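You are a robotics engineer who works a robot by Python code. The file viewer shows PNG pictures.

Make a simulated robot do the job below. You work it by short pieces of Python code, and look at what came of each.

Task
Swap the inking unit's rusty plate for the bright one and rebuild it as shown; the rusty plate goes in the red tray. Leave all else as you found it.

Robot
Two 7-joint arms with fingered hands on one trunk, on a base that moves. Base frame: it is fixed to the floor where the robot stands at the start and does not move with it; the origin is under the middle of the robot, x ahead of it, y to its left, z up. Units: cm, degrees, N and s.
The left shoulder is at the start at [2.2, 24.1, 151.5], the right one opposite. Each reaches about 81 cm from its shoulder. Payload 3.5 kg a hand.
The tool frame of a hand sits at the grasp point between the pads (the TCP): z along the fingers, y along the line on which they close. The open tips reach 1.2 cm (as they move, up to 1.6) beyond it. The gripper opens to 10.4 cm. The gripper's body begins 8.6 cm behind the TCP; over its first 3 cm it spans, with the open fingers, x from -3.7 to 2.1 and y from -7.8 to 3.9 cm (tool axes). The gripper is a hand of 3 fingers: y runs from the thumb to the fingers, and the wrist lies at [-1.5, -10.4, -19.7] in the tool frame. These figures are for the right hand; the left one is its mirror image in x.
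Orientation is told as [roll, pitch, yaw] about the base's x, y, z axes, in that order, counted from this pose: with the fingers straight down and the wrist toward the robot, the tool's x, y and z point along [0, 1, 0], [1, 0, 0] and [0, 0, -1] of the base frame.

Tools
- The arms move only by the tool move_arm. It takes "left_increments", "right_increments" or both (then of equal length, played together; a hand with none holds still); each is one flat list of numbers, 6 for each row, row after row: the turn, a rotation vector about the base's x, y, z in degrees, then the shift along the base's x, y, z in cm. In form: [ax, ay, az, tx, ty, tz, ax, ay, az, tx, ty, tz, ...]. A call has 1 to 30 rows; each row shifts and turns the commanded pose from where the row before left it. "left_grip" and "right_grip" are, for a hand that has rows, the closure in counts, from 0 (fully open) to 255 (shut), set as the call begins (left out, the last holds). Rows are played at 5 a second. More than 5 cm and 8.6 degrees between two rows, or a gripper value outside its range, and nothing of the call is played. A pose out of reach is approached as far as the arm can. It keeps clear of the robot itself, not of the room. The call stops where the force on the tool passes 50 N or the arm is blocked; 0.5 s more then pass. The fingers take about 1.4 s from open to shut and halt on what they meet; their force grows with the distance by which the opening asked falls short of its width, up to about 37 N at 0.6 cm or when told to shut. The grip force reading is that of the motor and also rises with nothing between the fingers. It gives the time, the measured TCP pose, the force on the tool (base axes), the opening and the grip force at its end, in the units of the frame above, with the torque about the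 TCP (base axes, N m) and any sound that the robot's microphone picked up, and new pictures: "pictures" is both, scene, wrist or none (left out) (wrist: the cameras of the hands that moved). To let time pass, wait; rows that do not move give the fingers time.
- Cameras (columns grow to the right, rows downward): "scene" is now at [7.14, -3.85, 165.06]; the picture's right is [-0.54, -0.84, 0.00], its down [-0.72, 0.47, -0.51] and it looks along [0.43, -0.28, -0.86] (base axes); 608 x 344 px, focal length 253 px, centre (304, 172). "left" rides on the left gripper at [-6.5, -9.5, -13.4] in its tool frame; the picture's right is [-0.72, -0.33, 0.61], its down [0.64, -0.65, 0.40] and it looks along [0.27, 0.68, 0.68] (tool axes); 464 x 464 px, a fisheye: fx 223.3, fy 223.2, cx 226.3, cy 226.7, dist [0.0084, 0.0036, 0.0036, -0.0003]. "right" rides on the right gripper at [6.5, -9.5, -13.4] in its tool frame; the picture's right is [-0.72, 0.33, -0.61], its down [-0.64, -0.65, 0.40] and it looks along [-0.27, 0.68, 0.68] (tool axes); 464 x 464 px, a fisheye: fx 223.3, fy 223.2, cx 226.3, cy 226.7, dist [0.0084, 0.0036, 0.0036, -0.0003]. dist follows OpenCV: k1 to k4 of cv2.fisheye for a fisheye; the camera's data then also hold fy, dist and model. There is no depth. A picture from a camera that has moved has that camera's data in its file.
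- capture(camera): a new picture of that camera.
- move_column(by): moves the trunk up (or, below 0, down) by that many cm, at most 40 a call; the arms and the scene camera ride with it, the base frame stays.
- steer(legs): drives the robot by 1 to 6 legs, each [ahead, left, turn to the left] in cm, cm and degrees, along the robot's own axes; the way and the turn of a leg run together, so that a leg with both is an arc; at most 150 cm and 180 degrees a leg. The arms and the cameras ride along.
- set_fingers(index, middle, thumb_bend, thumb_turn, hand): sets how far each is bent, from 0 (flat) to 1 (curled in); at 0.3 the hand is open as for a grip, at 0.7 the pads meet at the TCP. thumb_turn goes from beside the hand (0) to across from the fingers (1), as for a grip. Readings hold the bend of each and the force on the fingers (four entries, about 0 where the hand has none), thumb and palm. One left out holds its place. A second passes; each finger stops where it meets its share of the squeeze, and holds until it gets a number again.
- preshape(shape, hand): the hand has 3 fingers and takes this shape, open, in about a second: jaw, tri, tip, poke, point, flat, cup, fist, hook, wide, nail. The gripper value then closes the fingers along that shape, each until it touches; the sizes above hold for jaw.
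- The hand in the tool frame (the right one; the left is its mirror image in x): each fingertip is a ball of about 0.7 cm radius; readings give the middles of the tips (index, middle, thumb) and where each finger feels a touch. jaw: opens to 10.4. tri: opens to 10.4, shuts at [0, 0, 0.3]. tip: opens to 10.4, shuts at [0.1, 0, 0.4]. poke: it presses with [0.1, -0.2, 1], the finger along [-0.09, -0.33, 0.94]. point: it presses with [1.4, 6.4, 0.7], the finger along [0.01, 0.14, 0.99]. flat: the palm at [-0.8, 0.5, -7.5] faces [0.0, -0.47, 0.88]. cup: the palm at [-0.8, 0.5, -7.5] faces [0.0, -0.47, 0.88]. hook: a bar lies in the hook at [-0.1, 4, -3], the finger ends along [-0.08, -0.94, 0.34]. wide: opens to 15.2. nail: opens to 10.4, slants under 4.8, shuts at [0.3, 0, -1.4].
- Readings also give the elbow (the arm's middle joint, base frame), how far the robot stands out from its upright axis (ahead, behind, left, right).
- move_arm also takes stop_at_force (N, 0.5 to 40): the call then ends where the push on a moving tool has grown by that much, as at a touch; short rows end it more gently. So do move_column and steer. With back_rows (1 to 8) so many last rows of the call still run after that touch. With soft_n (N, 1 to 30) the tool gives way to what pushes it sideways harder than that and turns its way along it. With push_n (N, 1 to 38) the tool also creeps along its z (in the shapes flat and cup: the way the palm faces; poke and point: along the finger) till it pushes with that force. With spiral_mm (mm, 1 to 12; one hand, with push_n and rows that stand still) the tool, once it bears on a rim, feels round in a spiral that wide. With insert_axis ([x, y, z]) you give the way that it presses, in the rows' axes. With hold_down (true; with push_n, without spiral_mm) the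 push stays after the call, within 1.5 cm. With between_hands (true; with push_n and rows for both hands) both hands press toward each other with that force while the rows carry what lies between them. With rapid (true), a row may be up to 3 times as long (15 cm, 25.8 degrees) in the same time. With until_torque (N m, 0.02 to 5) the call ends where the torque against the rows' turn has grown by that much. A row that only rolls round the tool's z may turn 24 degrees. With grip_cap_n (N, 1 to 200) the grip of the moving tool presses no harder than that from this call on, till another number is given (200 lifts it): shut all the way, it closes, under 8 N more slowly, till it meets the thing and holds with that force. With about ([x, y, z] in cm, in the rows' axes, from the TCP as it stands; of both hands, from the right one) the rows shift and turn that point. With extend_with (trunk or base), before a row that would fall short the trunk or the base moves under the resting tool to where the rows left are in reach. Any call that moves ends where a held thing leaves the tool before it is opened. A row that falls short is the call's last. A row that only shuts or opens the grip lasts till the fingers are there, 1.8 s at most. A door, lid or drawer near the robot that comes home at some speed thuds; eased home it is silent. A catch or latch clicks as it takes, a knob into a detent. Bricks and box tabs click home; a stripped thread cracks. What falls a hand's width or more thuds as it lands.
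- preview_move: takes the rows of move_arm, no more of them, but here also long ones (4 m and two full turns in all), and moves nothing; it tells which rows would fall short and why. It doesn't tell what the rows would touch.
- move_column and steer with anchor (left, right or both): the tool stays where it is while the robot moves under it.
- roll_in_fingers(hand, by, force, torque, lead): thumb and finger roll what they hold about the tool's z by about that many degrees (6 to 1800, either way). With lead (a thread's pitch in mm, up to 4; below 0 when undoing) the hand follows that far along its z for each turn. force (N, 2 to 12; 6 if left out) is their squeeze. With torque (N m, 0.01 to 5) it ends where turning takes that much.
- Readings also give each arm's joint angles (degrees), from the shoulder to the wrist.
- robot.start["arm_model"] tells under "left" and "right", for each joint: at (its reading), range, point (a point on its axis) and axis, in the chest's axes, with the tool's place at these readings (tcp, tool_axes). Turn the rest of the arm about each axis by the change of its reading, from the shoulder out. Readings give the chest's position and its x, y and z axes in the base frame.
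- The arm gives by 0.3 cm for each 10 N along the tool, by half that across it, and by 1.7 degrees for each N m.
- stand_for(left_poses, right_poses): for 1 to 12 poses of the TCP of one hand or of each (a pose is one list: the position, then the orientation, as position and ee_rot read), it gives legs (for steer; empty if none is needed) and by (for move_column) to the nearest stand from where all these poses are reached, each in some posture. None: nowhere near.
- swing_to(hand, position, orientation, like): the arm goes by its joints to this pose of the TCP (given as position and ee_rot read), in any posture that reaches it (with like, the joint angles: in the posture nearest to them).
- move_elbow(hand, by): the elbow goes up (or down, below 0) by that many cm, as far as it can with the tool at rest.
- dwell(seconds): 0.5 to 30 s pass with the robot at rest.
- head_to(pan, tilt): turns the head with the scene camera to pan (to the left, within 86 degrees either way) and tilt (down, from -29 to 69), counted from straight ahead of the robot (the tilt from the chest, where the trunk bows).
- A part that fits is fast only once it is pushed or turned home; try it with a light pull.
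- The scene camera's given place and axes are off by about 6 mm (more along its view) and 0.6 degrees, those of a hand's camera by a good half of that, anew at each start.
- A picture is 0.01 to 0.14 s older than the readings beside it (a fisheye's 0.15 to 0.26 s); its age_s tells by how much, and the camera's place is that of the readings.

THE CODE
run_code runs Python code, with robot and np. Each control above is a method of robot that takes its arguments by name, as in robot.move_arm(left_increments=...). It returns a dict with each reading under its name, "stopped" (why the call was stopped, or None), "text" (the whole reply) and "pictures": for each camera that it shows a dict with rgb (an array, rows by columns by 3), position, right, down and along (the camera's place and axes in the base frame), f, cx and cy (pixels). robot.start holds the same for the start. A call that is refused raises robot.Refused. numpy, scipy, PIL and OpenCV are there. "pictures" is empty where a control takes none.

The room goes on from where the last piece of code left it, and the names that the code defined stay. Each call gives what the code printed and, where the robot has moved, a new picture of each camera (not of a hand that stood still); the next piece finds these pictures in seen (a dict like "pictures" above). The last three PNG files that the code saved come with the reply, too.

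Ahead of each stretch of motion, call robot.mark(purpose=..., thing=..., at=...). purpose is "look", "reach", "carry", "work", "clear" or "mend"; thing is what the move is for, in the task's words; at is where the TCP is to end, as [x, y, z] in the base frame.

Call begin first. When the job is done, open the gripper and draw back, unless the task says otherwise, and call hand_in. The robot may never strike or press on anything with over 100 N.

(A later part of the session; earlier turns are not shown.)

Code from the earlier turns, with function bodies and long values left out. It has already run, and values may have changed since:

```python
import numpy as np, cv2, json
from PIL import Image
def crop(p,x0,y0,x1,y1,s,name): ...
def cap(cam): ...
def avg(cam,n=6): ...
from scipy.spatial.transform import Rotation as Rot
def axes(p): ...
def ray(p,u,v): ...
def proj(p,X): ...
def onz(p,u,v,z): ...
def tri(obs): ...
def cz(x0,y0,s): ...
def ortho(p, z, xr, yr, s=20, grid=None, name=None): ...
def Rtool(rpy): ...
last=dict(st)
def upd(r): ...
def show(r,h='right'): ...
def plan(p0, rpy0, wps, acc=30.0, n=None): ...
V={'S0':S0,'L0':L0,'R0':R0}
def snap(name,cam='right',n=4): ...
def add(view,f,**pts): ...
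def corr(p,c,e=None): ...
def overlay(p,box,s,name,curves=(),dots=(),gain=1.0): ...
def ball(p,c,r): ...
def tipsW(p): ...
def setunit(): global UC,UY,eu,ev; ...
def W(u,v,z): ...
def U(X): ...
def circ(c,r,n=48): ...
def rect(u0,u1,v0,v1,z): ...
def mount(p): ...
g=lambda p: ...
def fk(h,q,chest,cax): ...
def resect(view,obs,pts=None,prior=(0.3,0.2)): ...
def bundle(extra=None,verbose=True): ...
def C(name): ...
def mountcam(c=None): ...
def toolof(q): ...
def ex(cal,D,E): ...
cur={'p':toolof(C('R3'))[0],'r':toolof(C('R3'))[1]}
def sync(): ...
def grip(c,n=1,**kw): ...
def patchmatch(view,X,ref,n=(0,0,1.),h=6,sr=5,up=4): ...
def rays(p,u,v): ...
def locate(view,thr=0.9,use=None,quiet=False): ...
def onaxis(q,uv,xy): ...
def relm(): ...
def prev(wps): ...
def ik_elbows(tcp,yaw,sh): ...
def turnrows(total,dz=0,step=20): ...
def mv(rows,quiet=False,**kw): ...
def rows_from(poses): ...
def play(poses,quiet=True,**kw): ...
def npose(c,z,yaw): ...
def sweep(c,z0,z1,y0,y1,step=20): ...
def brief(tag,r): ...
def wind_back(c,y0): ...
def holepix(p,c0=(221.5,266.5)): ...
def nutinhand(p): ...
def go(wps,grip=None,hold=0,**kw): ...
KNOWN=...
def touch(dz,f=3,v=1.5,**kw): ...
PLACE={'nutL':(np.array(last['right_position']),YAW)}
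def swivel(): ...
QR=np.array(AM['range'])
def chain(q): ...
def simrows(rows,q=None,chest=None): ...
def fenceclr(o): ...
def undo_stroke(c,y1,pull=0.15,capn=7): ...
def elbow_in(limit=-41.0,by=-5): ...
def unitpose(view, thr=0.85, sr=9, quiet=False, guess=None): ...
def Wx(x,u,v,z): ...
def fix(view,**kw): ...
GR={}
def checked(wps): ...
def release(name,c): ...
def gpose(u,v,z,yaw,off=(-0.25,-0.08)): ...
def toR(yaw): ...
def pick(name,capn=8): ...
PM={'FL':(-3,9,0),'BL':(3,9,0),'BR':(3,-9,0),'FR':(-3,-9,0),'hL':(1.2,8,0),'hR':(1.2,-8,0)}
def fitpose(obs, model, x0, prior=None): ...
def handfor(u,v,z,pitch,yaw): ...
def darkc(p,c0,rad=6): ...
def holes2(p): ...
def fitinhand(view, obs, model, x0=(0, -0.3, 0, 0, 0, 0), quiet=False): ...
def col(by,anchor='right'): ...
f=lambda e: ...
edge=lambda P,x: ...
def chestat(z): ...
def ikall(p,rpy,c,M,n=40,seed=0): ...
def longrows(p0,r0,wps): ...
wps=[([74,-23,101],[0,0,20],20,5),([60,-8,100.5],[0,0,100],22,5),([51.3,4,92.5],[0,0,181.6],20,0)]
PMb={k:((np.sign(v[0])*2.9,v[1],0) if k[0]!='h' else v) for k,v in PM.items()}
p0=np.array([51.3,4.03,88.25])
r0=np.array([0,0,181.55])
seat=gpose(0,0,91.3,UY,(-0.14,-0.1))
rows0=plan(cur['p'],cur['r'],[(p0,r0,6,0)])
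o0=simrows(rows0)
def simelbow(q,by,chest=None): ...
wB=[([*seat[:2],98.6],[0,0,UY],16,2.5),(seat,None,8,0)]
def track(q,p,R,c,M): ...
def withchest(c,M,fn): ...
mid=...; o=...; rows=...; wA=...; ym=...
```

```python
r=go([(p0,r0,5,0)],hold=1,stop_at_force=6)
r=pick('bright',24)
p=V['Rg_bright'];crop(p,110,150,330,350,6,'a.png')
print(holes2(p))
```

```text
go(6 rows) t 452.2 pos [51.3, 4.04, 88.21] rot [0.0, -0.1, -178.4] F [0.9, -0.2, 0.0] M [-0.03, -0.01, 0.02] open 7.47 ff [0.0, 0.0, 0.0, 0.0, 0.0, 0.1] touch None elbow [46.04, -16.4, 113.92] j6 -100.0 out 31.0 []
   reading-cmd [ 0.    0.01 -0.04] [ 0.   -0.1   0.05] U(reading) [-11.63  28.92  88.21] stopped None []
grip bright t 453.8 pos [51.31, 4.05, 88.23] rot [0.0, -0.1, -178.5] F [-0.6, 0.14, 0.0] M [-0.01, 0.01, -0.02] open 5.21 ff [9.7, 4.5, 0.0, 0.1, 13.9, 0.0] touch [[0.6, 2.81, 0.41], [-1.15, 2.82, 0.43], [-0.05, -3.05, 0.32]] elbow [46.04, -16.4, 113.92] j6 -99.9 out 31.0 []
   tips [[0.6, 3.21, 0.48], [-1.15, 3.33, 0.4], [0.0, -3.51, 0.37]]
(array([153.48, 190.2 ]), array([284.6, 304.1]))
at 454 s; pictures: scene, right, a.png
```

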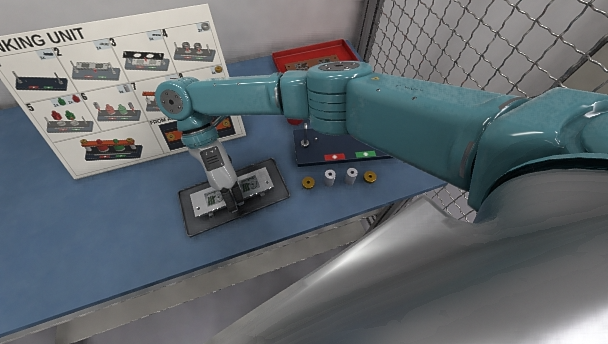

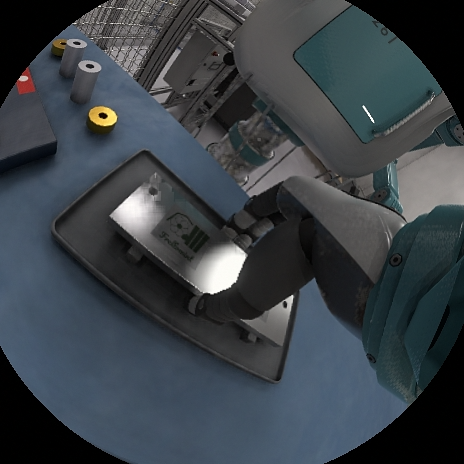

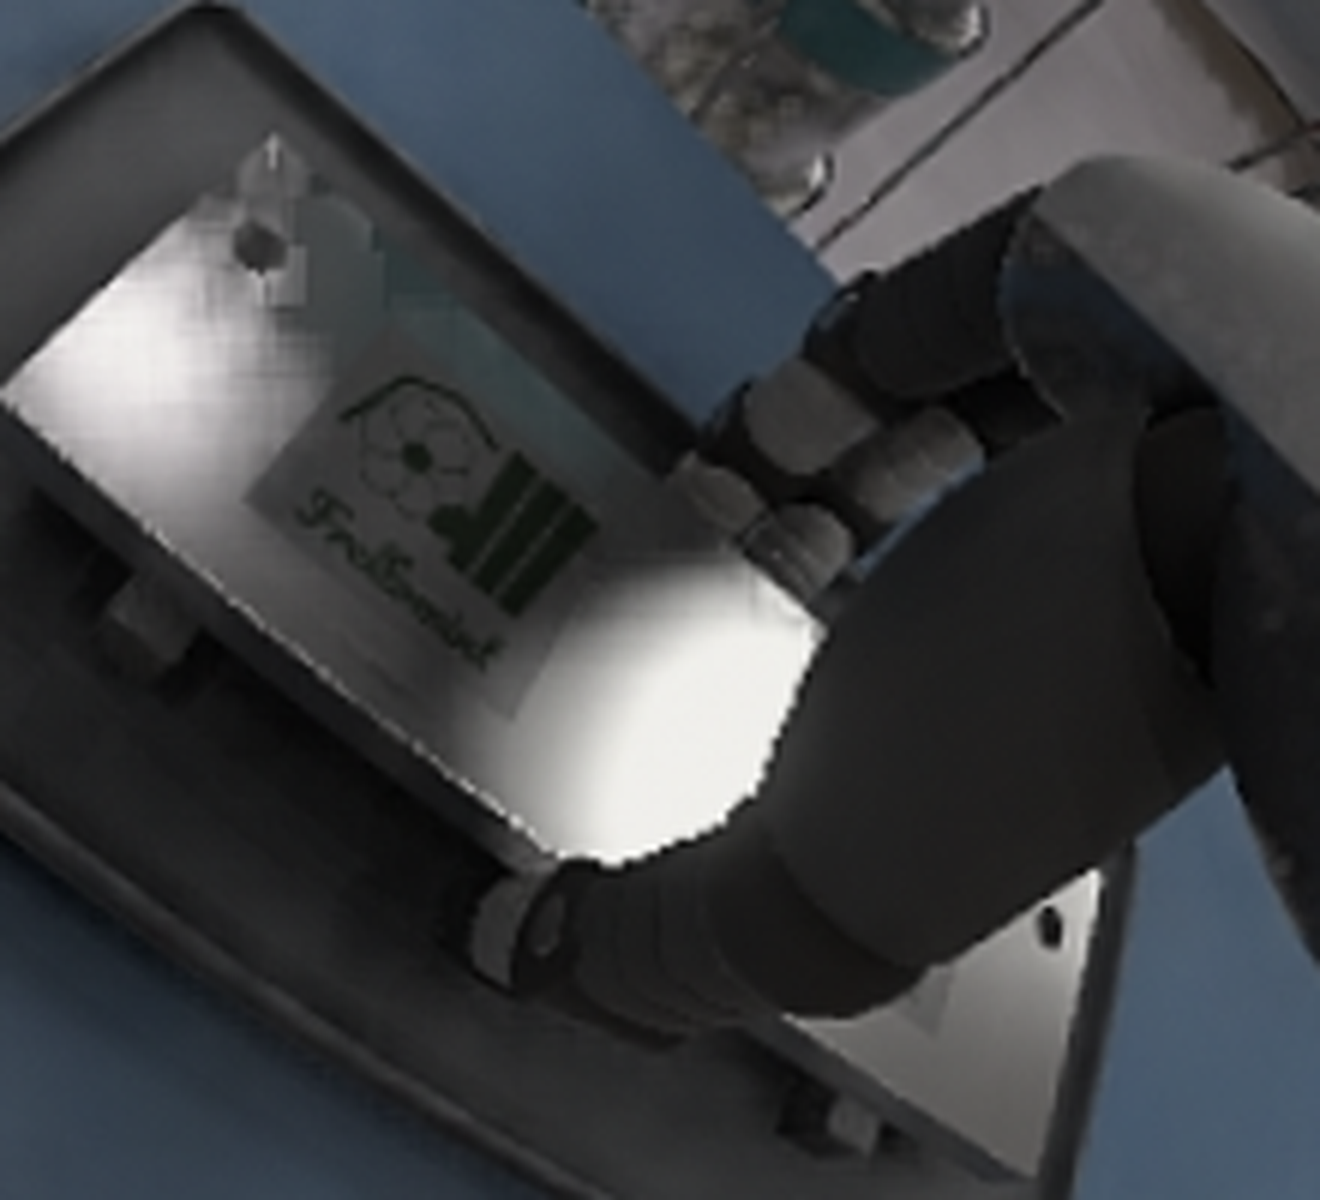

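```python
p=snap('R55');z6=cz(110,150,6)
crop(p,100,165,170,235,14,'a.png');crop(p,240,285,310,355,14,'b.png')
hl,hr=holes2(p);print(hl,hr)
print(GR['rusty2']['r']['right_finger forces'],GR['rusty2']['r']['right_touch'])
```

```text
[153.48 190.19] [284.6 304.1]
[15.3, 8.6, 0.0, 0.0, 22.6, 0.0] [[0.55, 2.53, 0.4], [-1.07, 2.56, 0.38], [0.04, -3.21, 0.25]]
at 454 s; pictures: a.png, b.png
```

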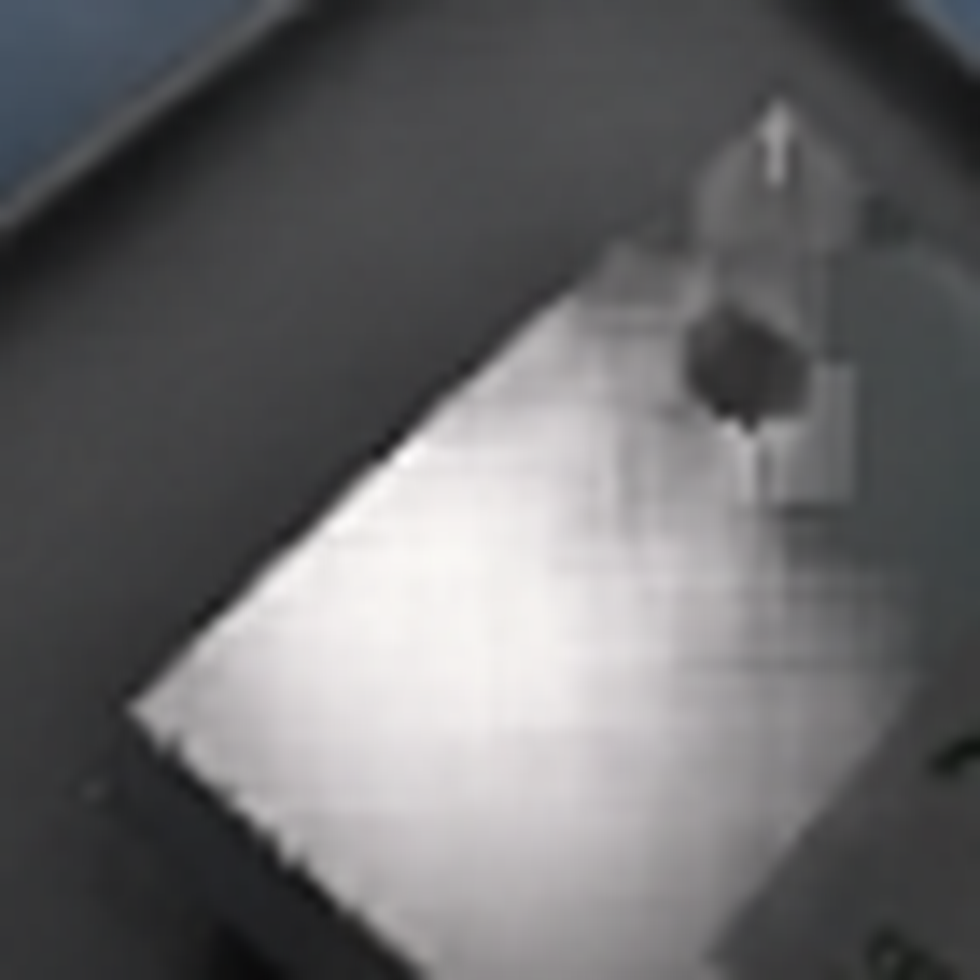

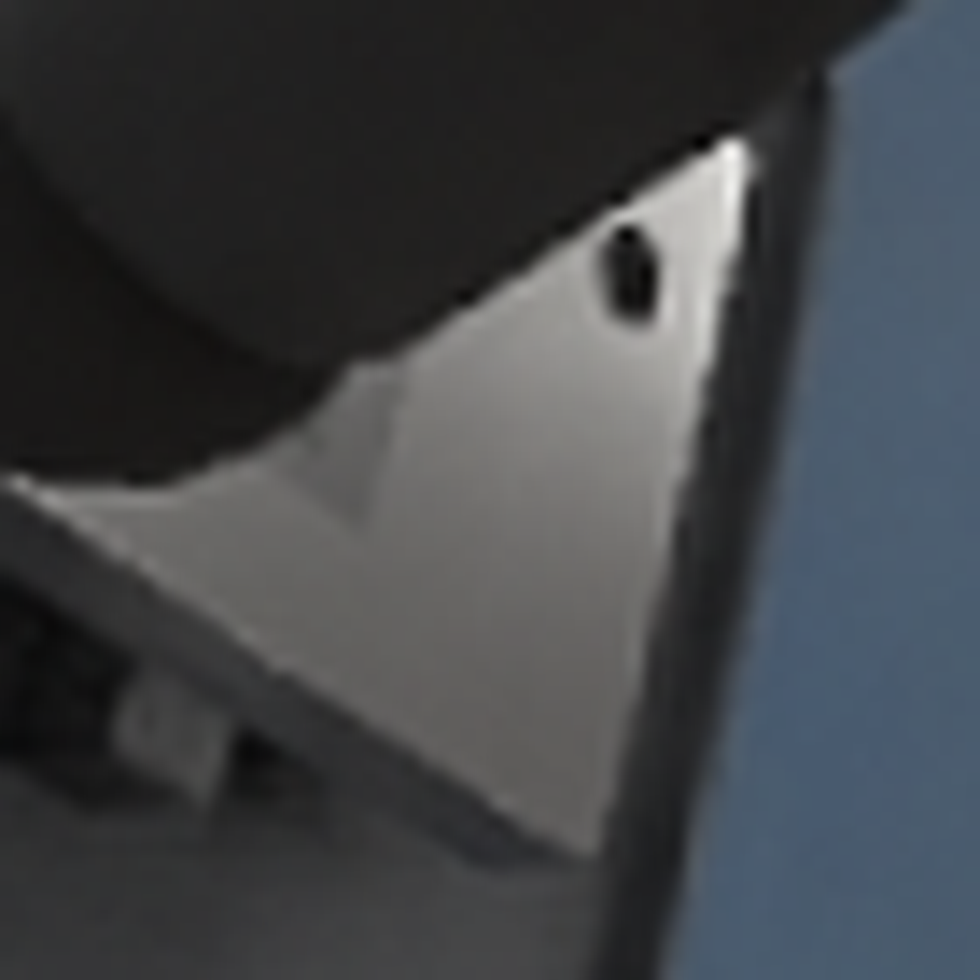

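```python
za=cz(100,165,14);zb=cz(240,285,14)
ob={'FL':za(124,707),'BL':za(780,92),'hL':za(747,366),'hR':zb(630,273),'FR':zb(603,861)}
ob={k:np.array(v) for k,v in ob.items()};print(ob)
xh=fitinhand('R55',ob,PMb)
# rows for lift + half turn
dy=UY-181.55
prof=np.array([0,0,1.5,4,6.5]+[8.4]*21+[6,3.2,1.0]);prof=prof*(-dy)/prof.sum();print(len(prof),prof.max())
zs=np.zeros(len(prof));zs[:6]=[0.4,0.65,0.7,0.55,0.3,0.15]
mid=np.array([54,-3,91.0]);s_=np.cumsum(prof)/prof.sum();sm=np.r_[0,s_**2*(3-2*s_)]
rowsA=np.zeros((len(prof),6));rowsA[:,2]=-prof;rowsA[:,5]=zs;rowsA[:,3:5]=np.diff(sm)[:,None]*(mid[:2]-p0[:2])
print(rowsA.sum(0)+np.r_[r0,p0])
o=simrows(rowsA);print(fenceclr(o));print(o[::4].round(0))
print(robot.preview_move(right_increments=rowsA.ravel().tolist())['text'])
```

```text
{'FL': array([108.36, 215.  ]), 'BL': array([155.21, 171.07]), 'hL': array([152.86, 190.64]), 'hR': array([284.5, 304. ]), 'FR': array([282.57, 346.  ])}
R55 x,y,top,roll(left up +),pitch,yaw [-0.17 -0.11  0.46  0.74  1.01  0.18] res [ 0.2  0.1 -0.   0.  -0.1 -0.2  0.   0.1 -0.  -0. ]
29 8.368786373876699
[  0.     0.   -16.31  54.    -3.    91.  ]
11.476394786947395
[[  46.  -16.  114.   62.    6.  108.   68.    5.  -81.   56.   96. -100. -121.]
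 [  46.  -19.  114.   62.    4.  111.   68.   11.  -77.   64.   99.  -97. -108.]
 [  45.  -26.  113.   60.   -3.  111.   63.   24.  -72.   81.   97.  -79.  -78.]
 [  43.  -33.  112.   56.   -8.  111.   57.   36.  -70.   98.   84.  -61.  -42.]
 [  40.  -36.  111.   51.  -10.  111.   50.   42.  -67.  112.   55.  -56.    4.]
 [  38.  -35.  108.   46.   -9.  111.   41.   40.  -62.  120.   26.  -72.   43.]
 [  37.  -31.  104.   44.   -5.  111.   36.   29.  -60.  120.    8.  -96.   70.]
 [  37.  -27.  103.   44.   -1.  111.   36.   22.  -58.  116.    1. -109.   81.]]
every row is in reach
right fingertips at the last pose, as now bent (base frame): [[57.3, -3.2, 90.6], [56.9, -4.9, 90.6], [50.7, -1.9, 90.7]]
at 454 s; pictures: scene
```

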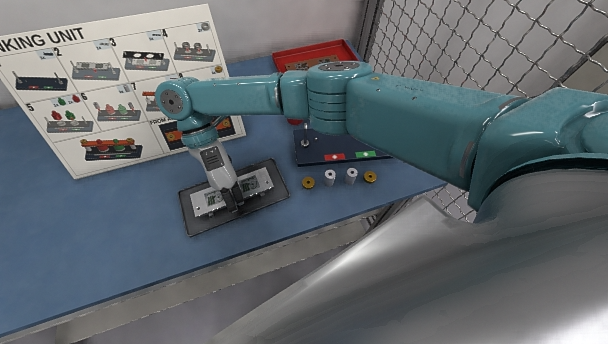

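```python
robot.mark(purpose='carry',thing='bright plate',at=[float(seat[0]),float(seat[1]),89.0])
def holecheck(tag):
    p=cap('right');a=darkc(p,HB[0],7);b=darkc(p,HB[1],4);print(tag,'holes',a.round(1),b.round(1),'shift',(a-HB[0]).round(1),(b-HB[1]).round(1));return a,b
HB=[np.array([153.0,190.6]),np.array([284.5,304.0])]
r=mv(np.vstack([np.zeros((1,6)),rowsA]),quiet=True);brief('turn',r);print(r['stopped'],r['right_joint angles'])
cur['p']=mid.copy();cur['r']=np.array([0,0,UY])
assert r['stopped'] is None and r['right_finger forces'][4]>15 and np.linalg.norm(np.array(r['right_position'])-mid)<0.7
a,b=holecheck('after turn');assert np.linalg.norm(b-HB[1])<5
r=upd(robot.move_column(by=9.5));brief('col',r);print(r['stopped'],r['chest position'])
assert r['stopped'] is None
sh,ph,dz=swivel();print('swivel',ph,dz)
r=upd(robot.move_elbow(hand='right',by=-6));brief('elbow',r);print(r['stopped'],r['right_joint angles'],swivel())
cur['p']=np.array(r['right_position'])+[0,0,0.25]
seat=gpose(0,0,91.0,UY,(-0.17,-0.11))
wB=[([*seat[:2],99.0],[0,0,UY],18,2.0),(seat,None,9,0)]
rb=plan(cur['p'],cur['r'],wB);fc=fenceclr(simrows(rb));print('fence',fc)
assert fc>3 and r['right_finger forces'][4]>15 and cur['p'][2]>98.5
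r=go(wB,hold=1)
p=snap('R56',n=2)
crop(p,100,165,170,235,14,'a.png');crop(p,240,285,310,355,14,'b.png')
```

```text
turn t 460.2 pos [54.16, -3.08, 90.97] rot [-0.1, 0.0, -16.3] F [-0.4, 0.6, -8.2] M [0.01, -0.05, 0.01] open 4.8 ff [14.5, 8.0, 0.1, 0.0, 22.6, 0.1] touch [[0.55, 2.74, 0.4], [-1.07, 2.66, 0.41], [0.0, -3.13, 0.28]] elbow [36.6, -27.41, 103.23] j6 -109.0 out 40.1 []
None [35.8, 22.3, -58.6, 116.2, 1.2, -109.0, 81.6]
after turn holes [153.1 191.2] [283.  305.3] shift [0.1 0.6] [-1.5  1.3]
col t 462.0 pos [53.93, -2.96, 100.3] rot [-0.1, 0.0, -16.2] F [0.6, 0.3, -8.0] M [-0.02, -0.03, 0.03] open 4.77 ff [14.6, 8.0, 0.0, 0.0, 22.7, 0.1] touch [[0.64, 2.64, 0.45], [-1.12, 2.68, 0.39], [-0.02, -3.07, 0.28]] elbow [27.67, -21.29, 108.4] j6 -103.2 out 32.4 []
None [11.32, 1.82, 136.82]
swivel 15.652017853907298 1.1280295428568778
elbow t 462.8 pos [54.12, -2.91, 100.52] rot [0.0, 0.0, -16.2] F [-0.1, -0.5, -8.1] M [-0.02, -0.03, -0.03] open 4.77 ff [14.6, 8.1, 0.0, 0.0, 22.6, 0.0] touch [[0.56, 2.71, 0.4], [-1.06, 2.67, 0.44], [-0.05, -3.1, 0.28]] elbow [25.16, -18.45, 107.69] j6 -99.8 out 30.1 []
None [13.0, -0.7, -30.4, 112.8, -25.9, -99.8, 47.5] (array([ 17.56, -21.62, 136.85]), np.float64(5.415442727706771), np.float64(1.7987047061837955))
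fence 12.503101385252393
go(15 rows) t 466.0 pos [54.49, -26.78, 90.71] rot [0.0, 0.0, -16.2] F [0.8, -0.3, -8.3] M [-0.01, -0.02, -0.02] open 4.72 ff [14.6, 9.0, 0.0, 0.0, 23.6, 0.1] touch [[0.59, 2.82, 0.34], [-1.11, 2.73, 0.34], [0.03, -3.03, 0.24]] elbow [17.98, -34.93, 109.44] j6 -68.4 out 44.0 []
   reading-cmd [-0.    0.07 -0.29] [0.   0.   0.11] U(reading) [ 0.09  0.24 90.71] stopped None []
at 466 s; pictures: scene, right, left, a.png, b.png
```

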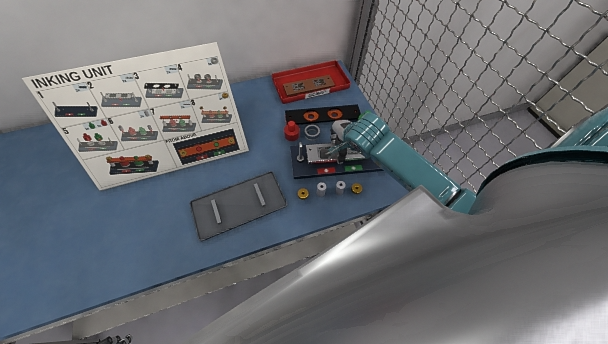

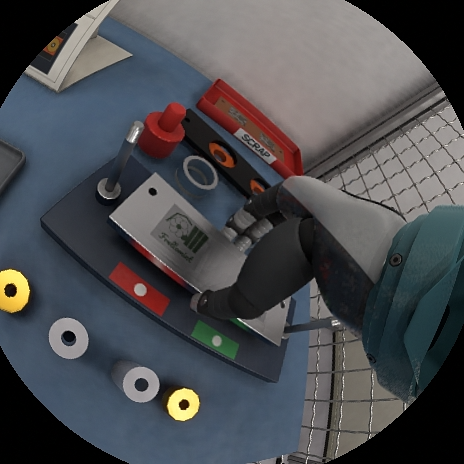

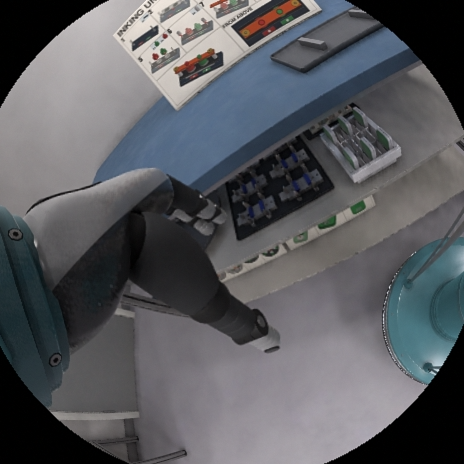

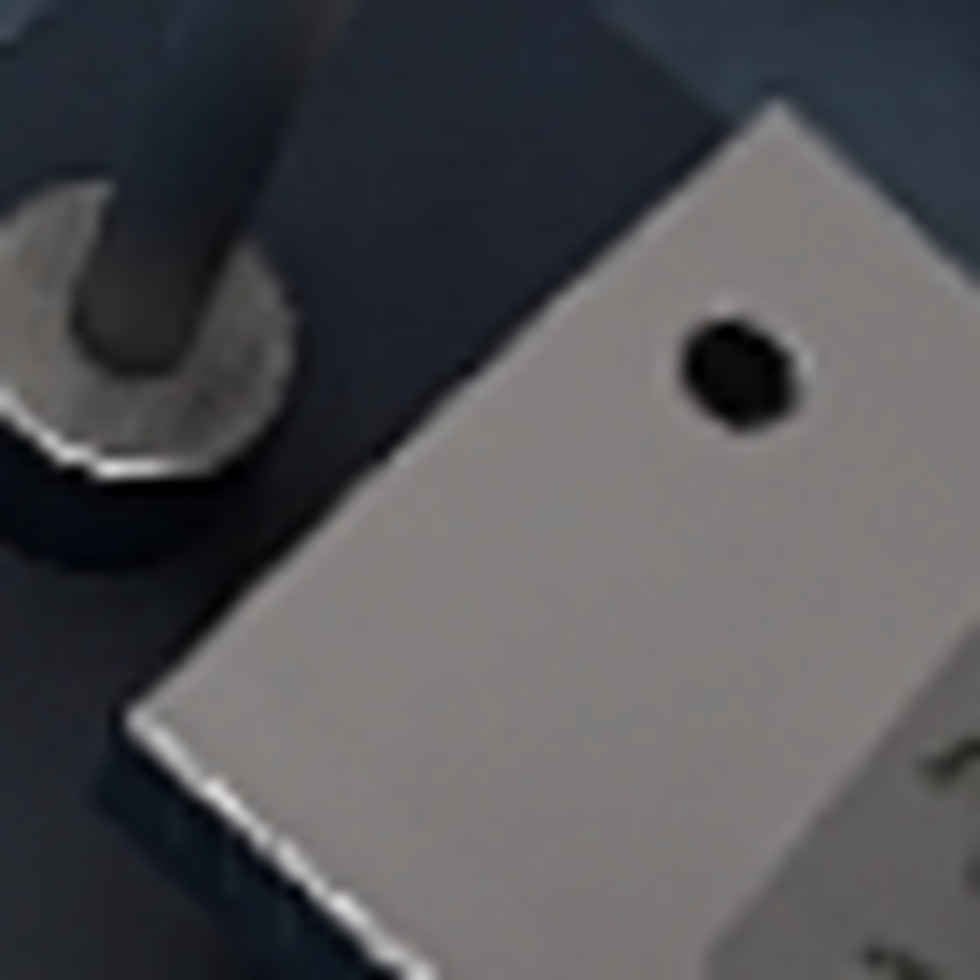

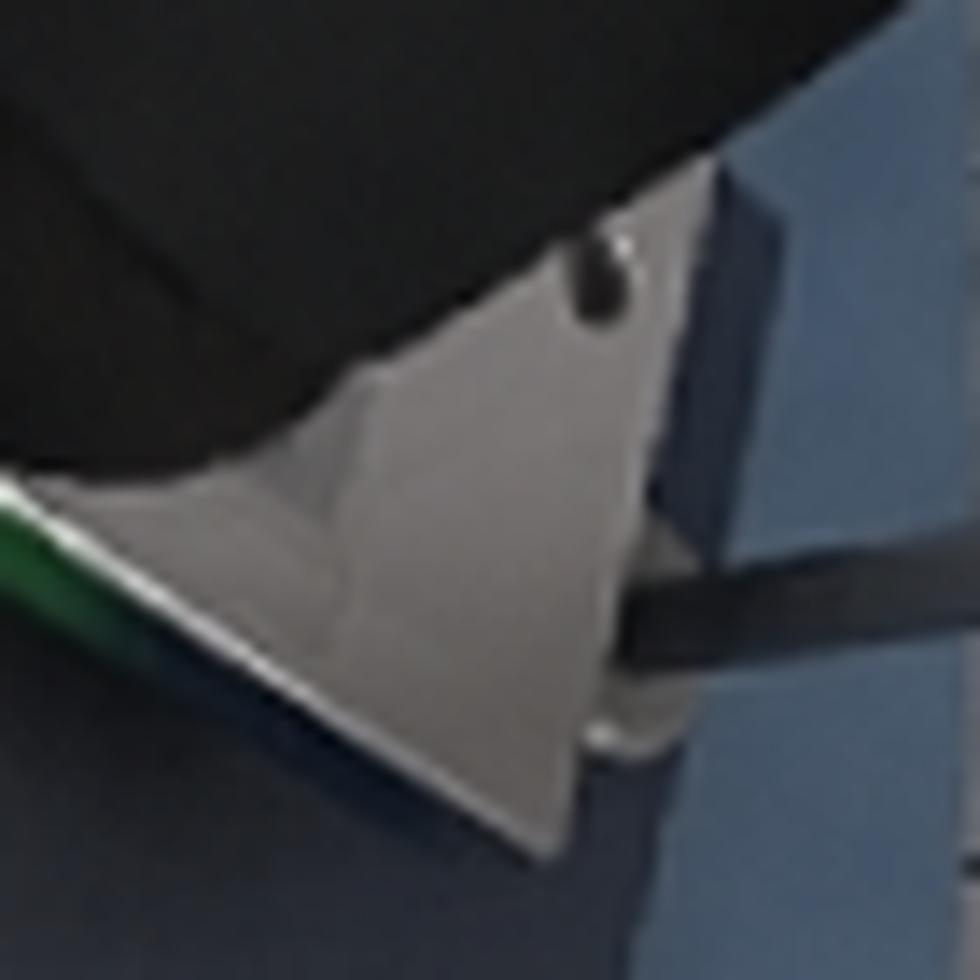

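```python
ob={'FL':za(120,714),'BL':za(780,94),'hL':za(740,374),'hR':zb(598,277),'FR':zb(552,864)}
ob={k:np.array(v) for k,v in ob.items()}
xh=fitinhand('R56',ob,PMb)
t,rp=locate('R56',thr=0.85)
x,P=fitpose([(C('R56'),k,uv) for k,uv in ob.items()],PMb,[0,0,91,0,0,0])
Ru=Rot.from_euler('z',UY,degrees=True)
for k in ('hL','hR'):
    m=np.array(PMb[k],float);m[2]=-1;print(k,'top',U(P(x,k)),'bottom',U(W(*x[:3])+(Ru*Rot.from_euler('xyz',x[3:],degrees=True)).apply(m)))
```

```text
R56 x,y,top,roll(left up +),pitch,yaw [-0.14 -0.06  0.19  1.05 -0.57 -0.2 ] res [ 0.1  0.1 -0.   0.2 -0.  -0.3  0.   0.2 -0.  -0.1]
R56 n 10 (labels 10) rms 0.79 U [ 0.13  0.18 90.56] rpy [  0.     0.07 -16.12] | minus reading [ 0.02 -0.07 -0.15] [0.   0.07 0.08] | minus cmd [ 0.02  0.   -0.44]
pose [ 0.07  0.03 90.75  1.05 -0.5  -0.01] sd [0.03 0.02 0.04 0.42 0.59 0.26] res px [ 0.1  0.1 -0.   0.2 -0.  -0.3  0.   0.2 -0.  -0.1]
hL top [ 1.27  8.03 90.91] bottom [ 1.28  8.05 89.91]
hR top [ 1.27 -7.97 90.61] bottom [ 1.28 -7.95 89.61]
at 466 s; pictures: none, as the robot has not moved
```

```python
d=W(-0.07,-0.04,0)-W(0,0,0)
rows=np.zeros((7,6));rows[0,3:]=d;rows[:,5]=[-0.35,-0.35,-0.3,-0.25,-0.2,-0.15,-0.12]
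r=mv(rows,quiet=True,stop_at_force=4);brief('seat',r);print(r['stopped'],[(k,r[k]) for k in r if k not in KNOWN])
p=snap('R57',n=2);fix('R57',thr=0.85)
print(darkc(p,HB[0],7),darkc(p,(282.5,304.5),4))
crop(p,100,165,170,235,14,'a.png');crop(p,240,285,310,355,14,'b.png')
```

```text
seat t 467.8 pos [54.48, -26.81, 89.1] rot [0.0, -0.1, -16.2] F [2.5, 0.0, -4.7] M [0.04, -0.02, 0.01] open 4.7 ff [15.6, 9.6, 0.1, 0.0, 23.3, 0.0] touch [[0.62, 2.86, 0.37], [-1.17, 2.73, 0.4], [-0.03, -3.03, 0.38]] elbow [17.7, -34.87, 109.55] j6 -65.2 out 43.5 []
None []
R57 n 8 (labels 8) rms 0.63 U [ 0.01  0.1  89.06] rpy [ -0.02  -0.07 -16.16] | minus reading [-0.1  -0.08 -0.04] [-0.02  0.03  0.04] | minus cmd [-0.11 -0.04 -1.94]
[153.24 190.07] [279.81 303.4 ]
at 468 s; pictures: scene, right, a.png, b.png
```

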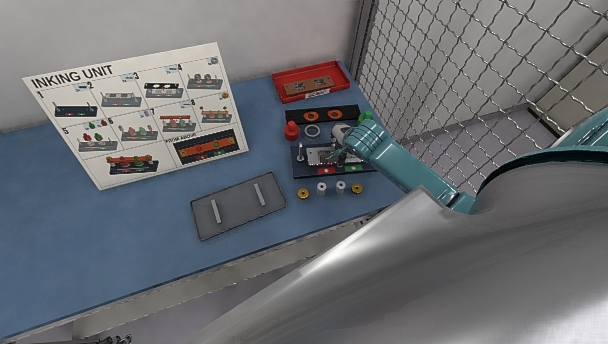

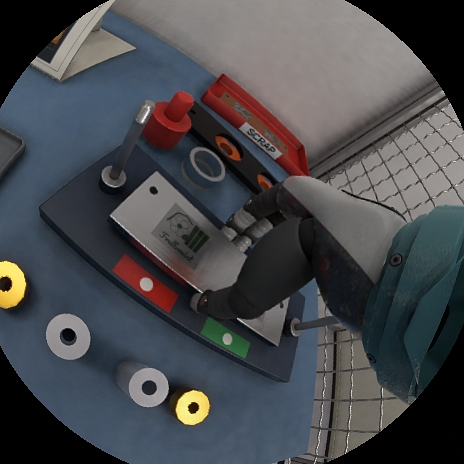

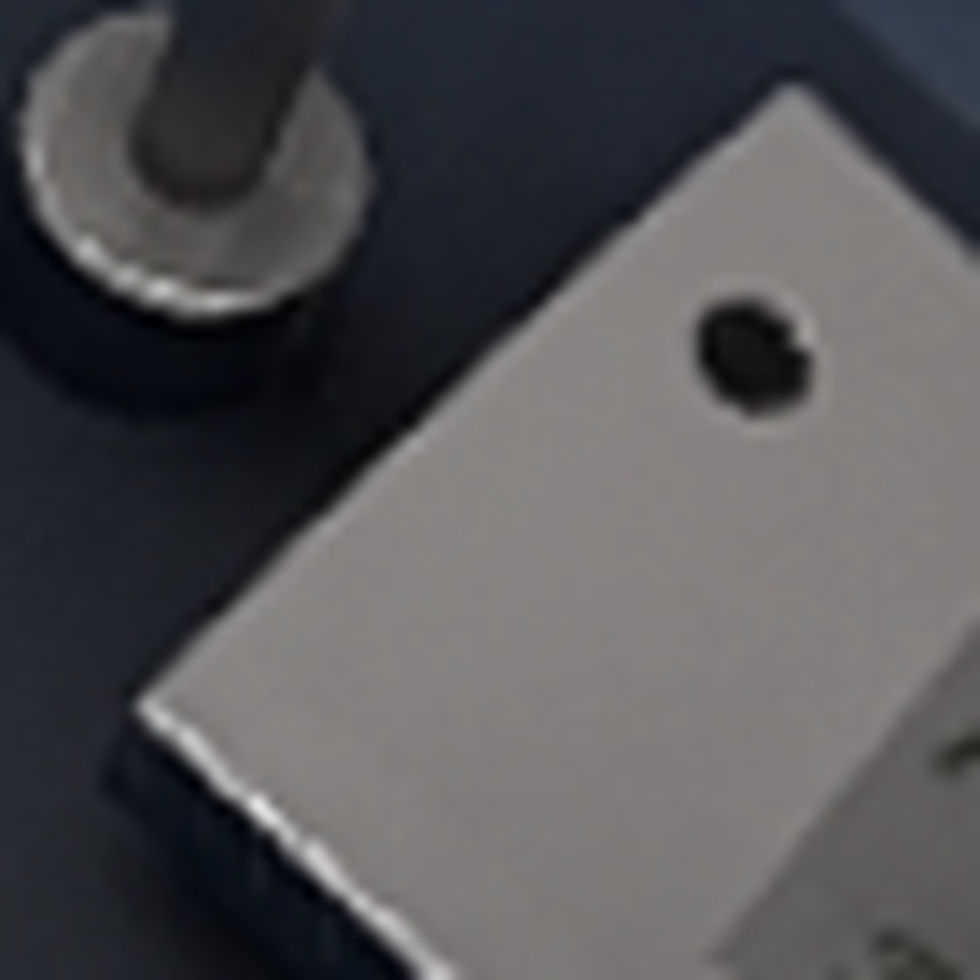

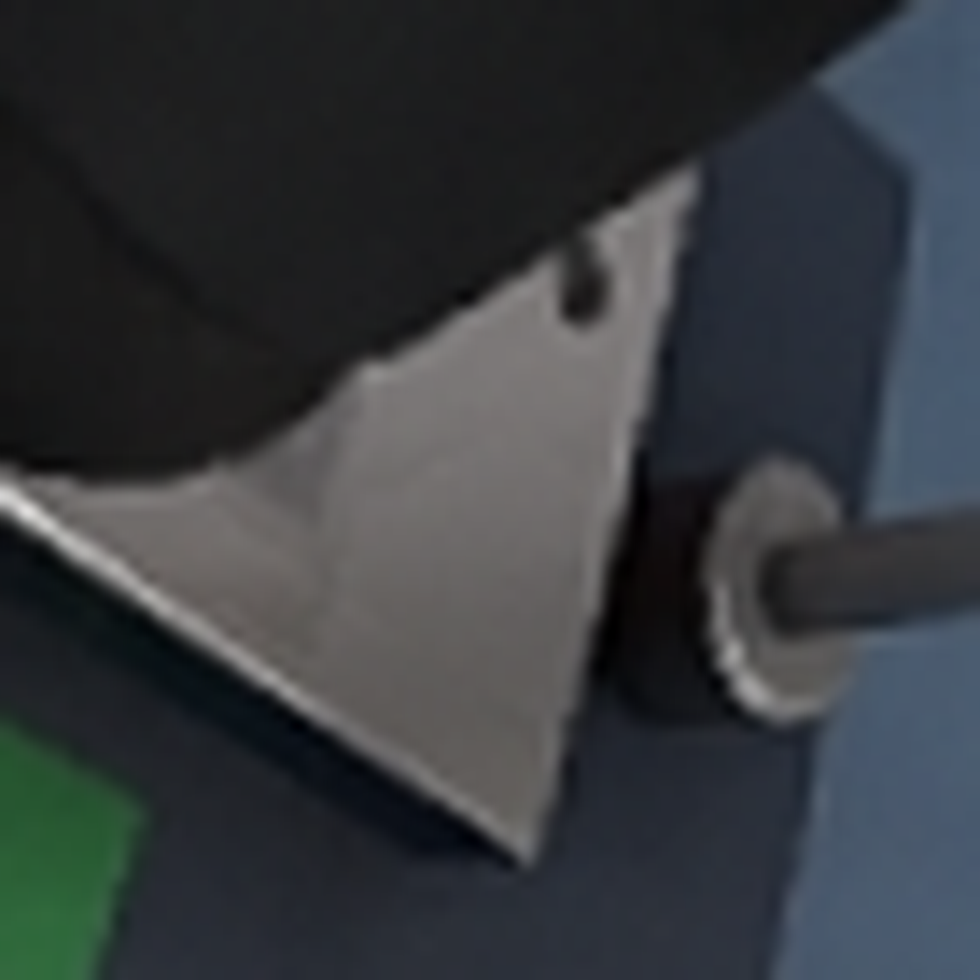

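```python
ob={'FL':za(133,704),'BL':za(795,78),'hL':za(754,357),'hR':zb(582,277),'FR':zb(530,868)}
ob={k:np.array(v) for k,v in ob.items()}
xh=fitinhand('R57',ob,PMb)
x,P=fitpose([(C('R57'),k,uv) for k,uv in ob.items()],PMb,[0,0,89,0,0,0])
for k in ('hL','hR'):
    m=np.array(PMb[k],float);m[2]=-1;print(k,'top',U(P(x,k)),'bottom',U(W(*x[:3])+(Ru*Rot.from_euler('xyz',x[3:],degrees=True)).apply(m)))
```

```text
R57 x,y,top,roll(left up +),pitch,yaw [-0.17 -0.06  0.19  2.3  -0.86 -0.12] res [-0.1  0.   0.   0.1  0.  -0.1  0.   0.4  0.  -0.4]
pose [-0.05 -0.06 89.26  2.28 -0.92  0.03] sd [0.03 0.02 0.04 0.41 0.58 0.27] res px [-0.1  0.   0.   0.1  0.  -0.1  0.   0.4  0.  -0.4]
hL top [ 1.14  7.93 89.59] bottom [ 1.16  7.97 88.59]
hR top [ 1.16 -8.06 88.96] bottom [ 1.18 -8.02 87.96]
at 468 s; pictures: none, as the robot has not moved
```

```python
robot.mark(purpose='clear',thing='bright plate',at=[float(c) for c in cur['p']])
release('bright',84)
p=snap('R58');fix('R58',thr=0.85)
crop(p,100,165,170,235,14,'a.png');crop(p,240,285,310,355,14,'b.png')
```

```text
released bright 7.38 [0.72, -0.18, -0.72] []
R58 n 7 (labels 7) rms 0.92 U [-0.08  0.11 88.98] rpy [ -0.1    0.04 -16.23] | minus reading [0.07 0.09 0.08] [-0.    0.14 -0.03] | minus cmd [-0.08  0.04 -0.08]
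at 469 s; pictures: scene, right, a.png, b.png
```

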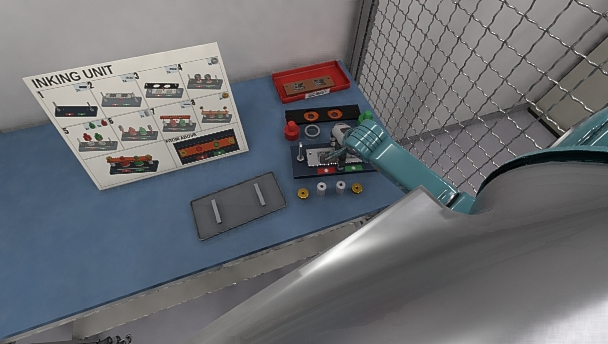

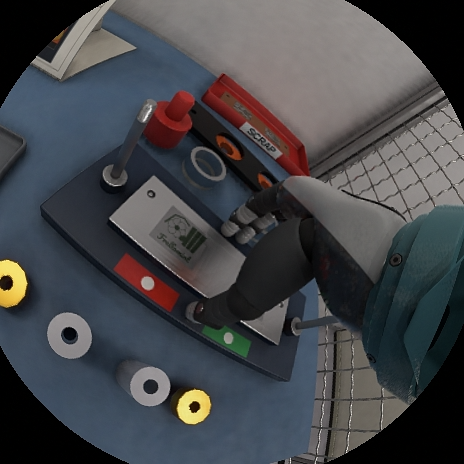

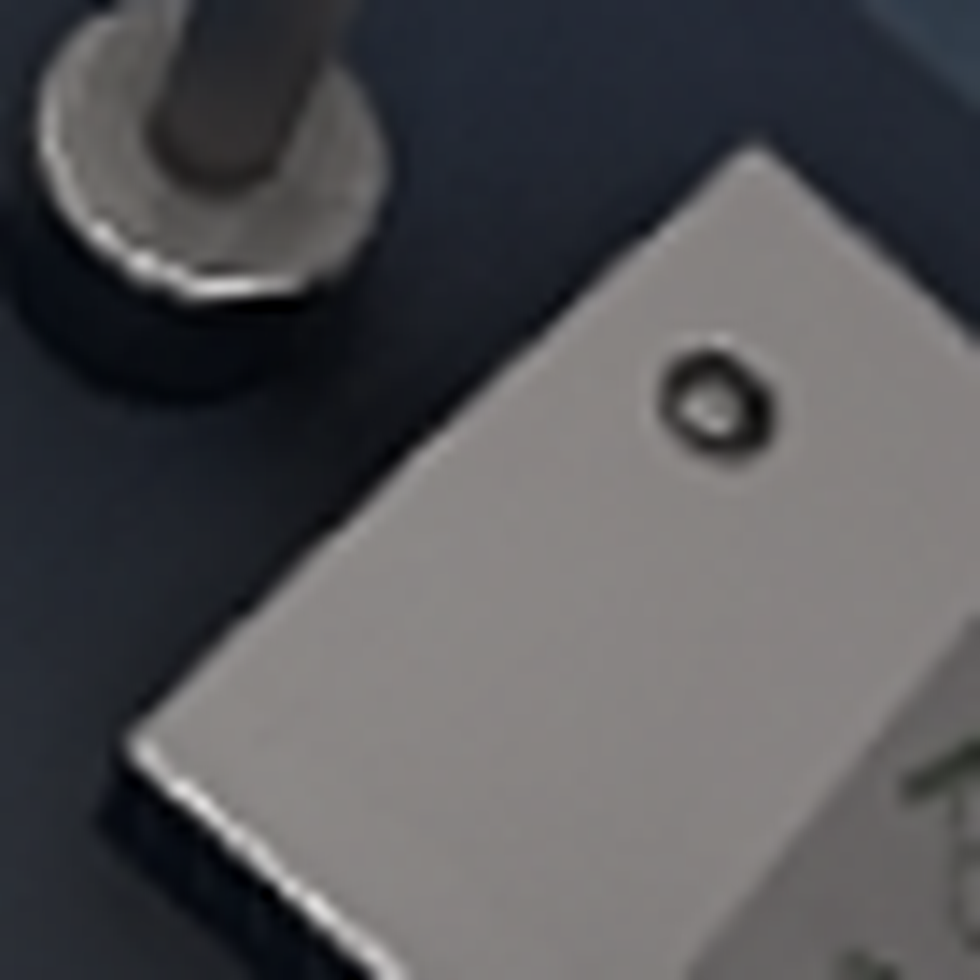

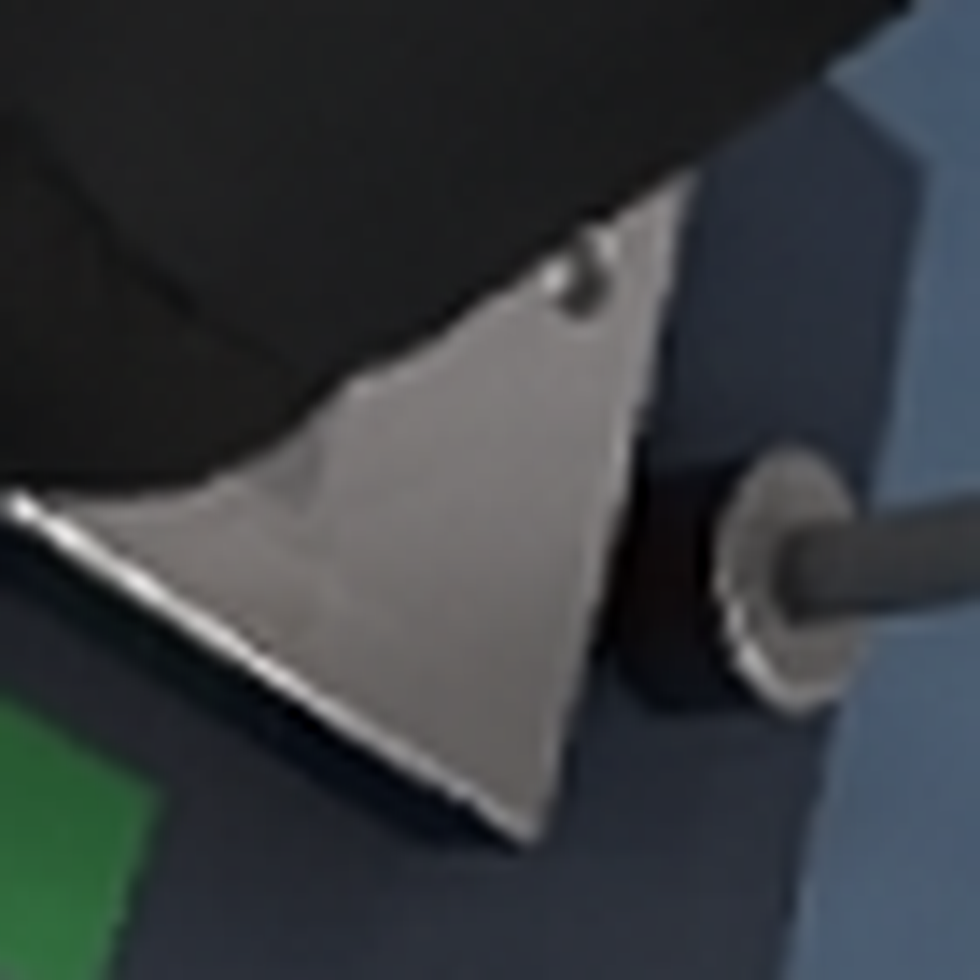

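```python
ob={'FL':za(120,742),'BL':za(756,139),'hL':za(717,405),'hR':zb(577,274),'FR':zb(533,852)}
x,P=fitpose([(C('R58'),k,np.array(uv)) for k,uv in ob.items()],PMb,[0,0,89,0,0,0])
assert abs(x[2]-88.83)<0.15 and abs(x[3])<1
print({k:(U(v[0]),U(v[1]),v[2]) for k,v in PLACE.items()})
tm=W(17.65,1.67,87.75)
robot.mark(purpose='reach',thing='mask',at=[float(c) for c in tm])
wps=[([*cur['p'][:2],92.0],None,10,2.0),(W(12,1.2,92.3),[0,0,UY],18,3),(W(17.65,1.67,90.3),None,12,0)]
r=go(checked(wps),grip=72,hold=2)
p=snap('R59');locate('R59',thr=0.8)
Image.fromarray(np.hstack([V['Rp_mask']['rgb'],V['R40']['rgb'],V['Rg_mask']['rgb']])).save('a.png')
```

```text
pose [-0.02 -0.03 88.79 -0.19 -0.08 -0.32] sd [0.03 0.02 0.04 0.45 0.6  0.27] res px [-0.1 -0.   0.1  0.1  0.1 -0.  -0.   0.   0.  -0.1]
Traceback (most recent call last):
  File "code104", line 4, in <module>
    print({k:(U(v[0]),U(v[1]),v[2]) for k,v in PLACE.items()})
                              ~^^^
IndexError: tuple index out of range
at 469 s; pictures: none, as the robot has not moved
```

```python
for k,v in PLACE.items(): print(k,[U(a) for a in v[:2]])
tm=W(17.65,1.67,87.75)
robot.mark(purpose='reach',thing='mask',at=[float(c) for c in tm])
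wps=[([*cur['p'][:2],92.0],None,10,2.0),(W(12,1.2,92.3),[0,0,UY],18,3),(W(17.65,1.67,90.3),None,12,0)]
r=go(checked(wps),grip=72,hold=2)
p=snap('R59');locate('R59',thr=0.8)
Image.fromarray(np.hstack([V['Rp_mask']['rgb'],V['R40']['rgb'],V['Rg_mask']['rgb']])).save('a.png')
```

```text
nutL [array([-10.44,  11.64,  87.34]), array([-59.73,  10.63, -16.31])]
nutR [array([-10.36,  -3.61,  87.33]), array([-59.73,  10.63, -16.31])]
bar [array([17.78,  1.64, 87.14]), array([-59.73,  10.63, -16.31])]
spL [array([-10.38,   7.  ,  89.15]), array([-10.5 ,   6.7 ,  89.15])]
spR [array([-10.47,   1.62,  88.9 ]), array([-10.5,   1.7,  88.9])]
red [array([10.58, 12.75, 91.01]), array([10.5 , 12.7 , 91.01])]
grn [array([10.53, -9.26, 91.1 ]), array([10.51, -9.28, 91.1 ])]
ringG [array([10.78, -2.62, 88.16]), array([10.7 , -2.8 , 88.16])]
ringR [array([10.77,  6.27, 88.2 ]), array([10.7,  6.2, 88.2])]
mask [array([17.63,  1.79, 87.73]), array([17.65,  1.65, 87.73])]
rusty [array([33.02,  4.37, 87.63]), array([32.95,  4.41, 87.63])]
bright [array([ 0.09,  0.2 , 89.1 ]), array([ 0.01,  0.1 , 89.06])]
fence clearance 11.4 every row is in reach
go(12 rows) t 471.9 pos [71.7, -30.3, 90.31] rot [-0.1, 0.0, -16.2] F [0.27, 0.3, -0.01] M [-0.01, 0.02, 0.01] open 7.55 ff [0.1, 0.0, 0.0, 0.0, 0.0, 0.0] touch None elbow [33.62, -31.14, 113.15] j6 -55.9 out 47.1 []
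   reading-cmd [-0.05  0.04  0.01] [-0.1   0.    0.11] U(reading) [17.6   1.69 90.31] stopped None []
R59 too few landmarks []
at 472 s; pictures: scene, right, a.png
```

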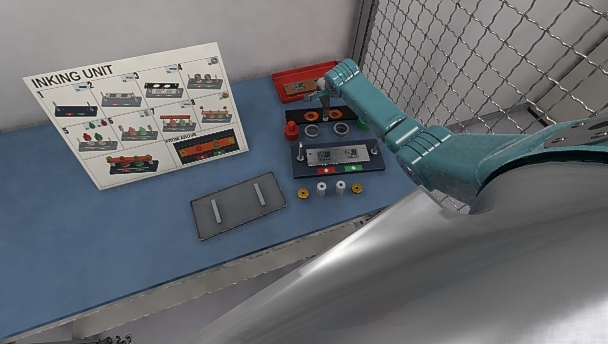

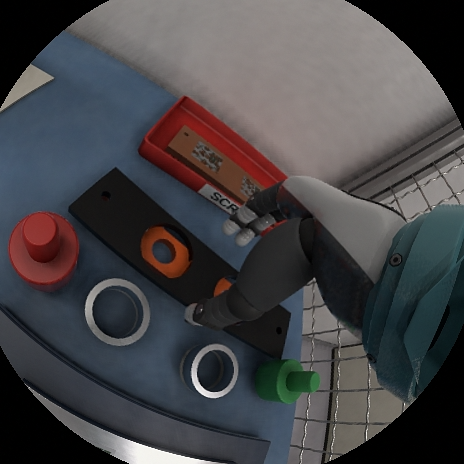

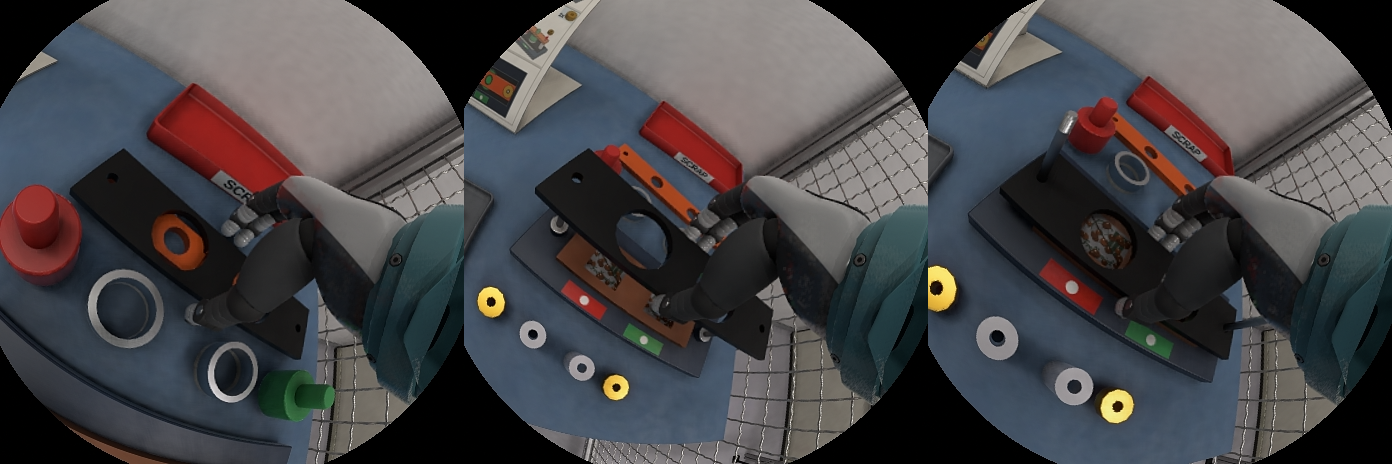

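```python
def two(p,b1,b2,s,name,gain=1.6,curves=()):
    a=overlay(p,b1,s,None,curves,gain=gain);b=overlay(p,b2,s,None,curves,gain=gain);Image.fromarray(np.hstack([a,b])).save(name)
two(C('R59'),(60,160,130,230),(240,295,310,365),10,'a.png')
two(C('R40'),(62,140,132,210),(255,295,325,365),10,'b.png')
locate('R40',thr=0.8)
```

```text
R40 n 15 (labels 10) rms 0.41 U [ 0.09  0.09 97.64] rpy [  0.04  -0.09 -16.31] | minus reading [-0.03  0.03 -0.07] [-0.06  0.01  0.09] | minus cmd [-17.3    3.42   7.34]
at 472 s; pictures: a.png, b.png
```

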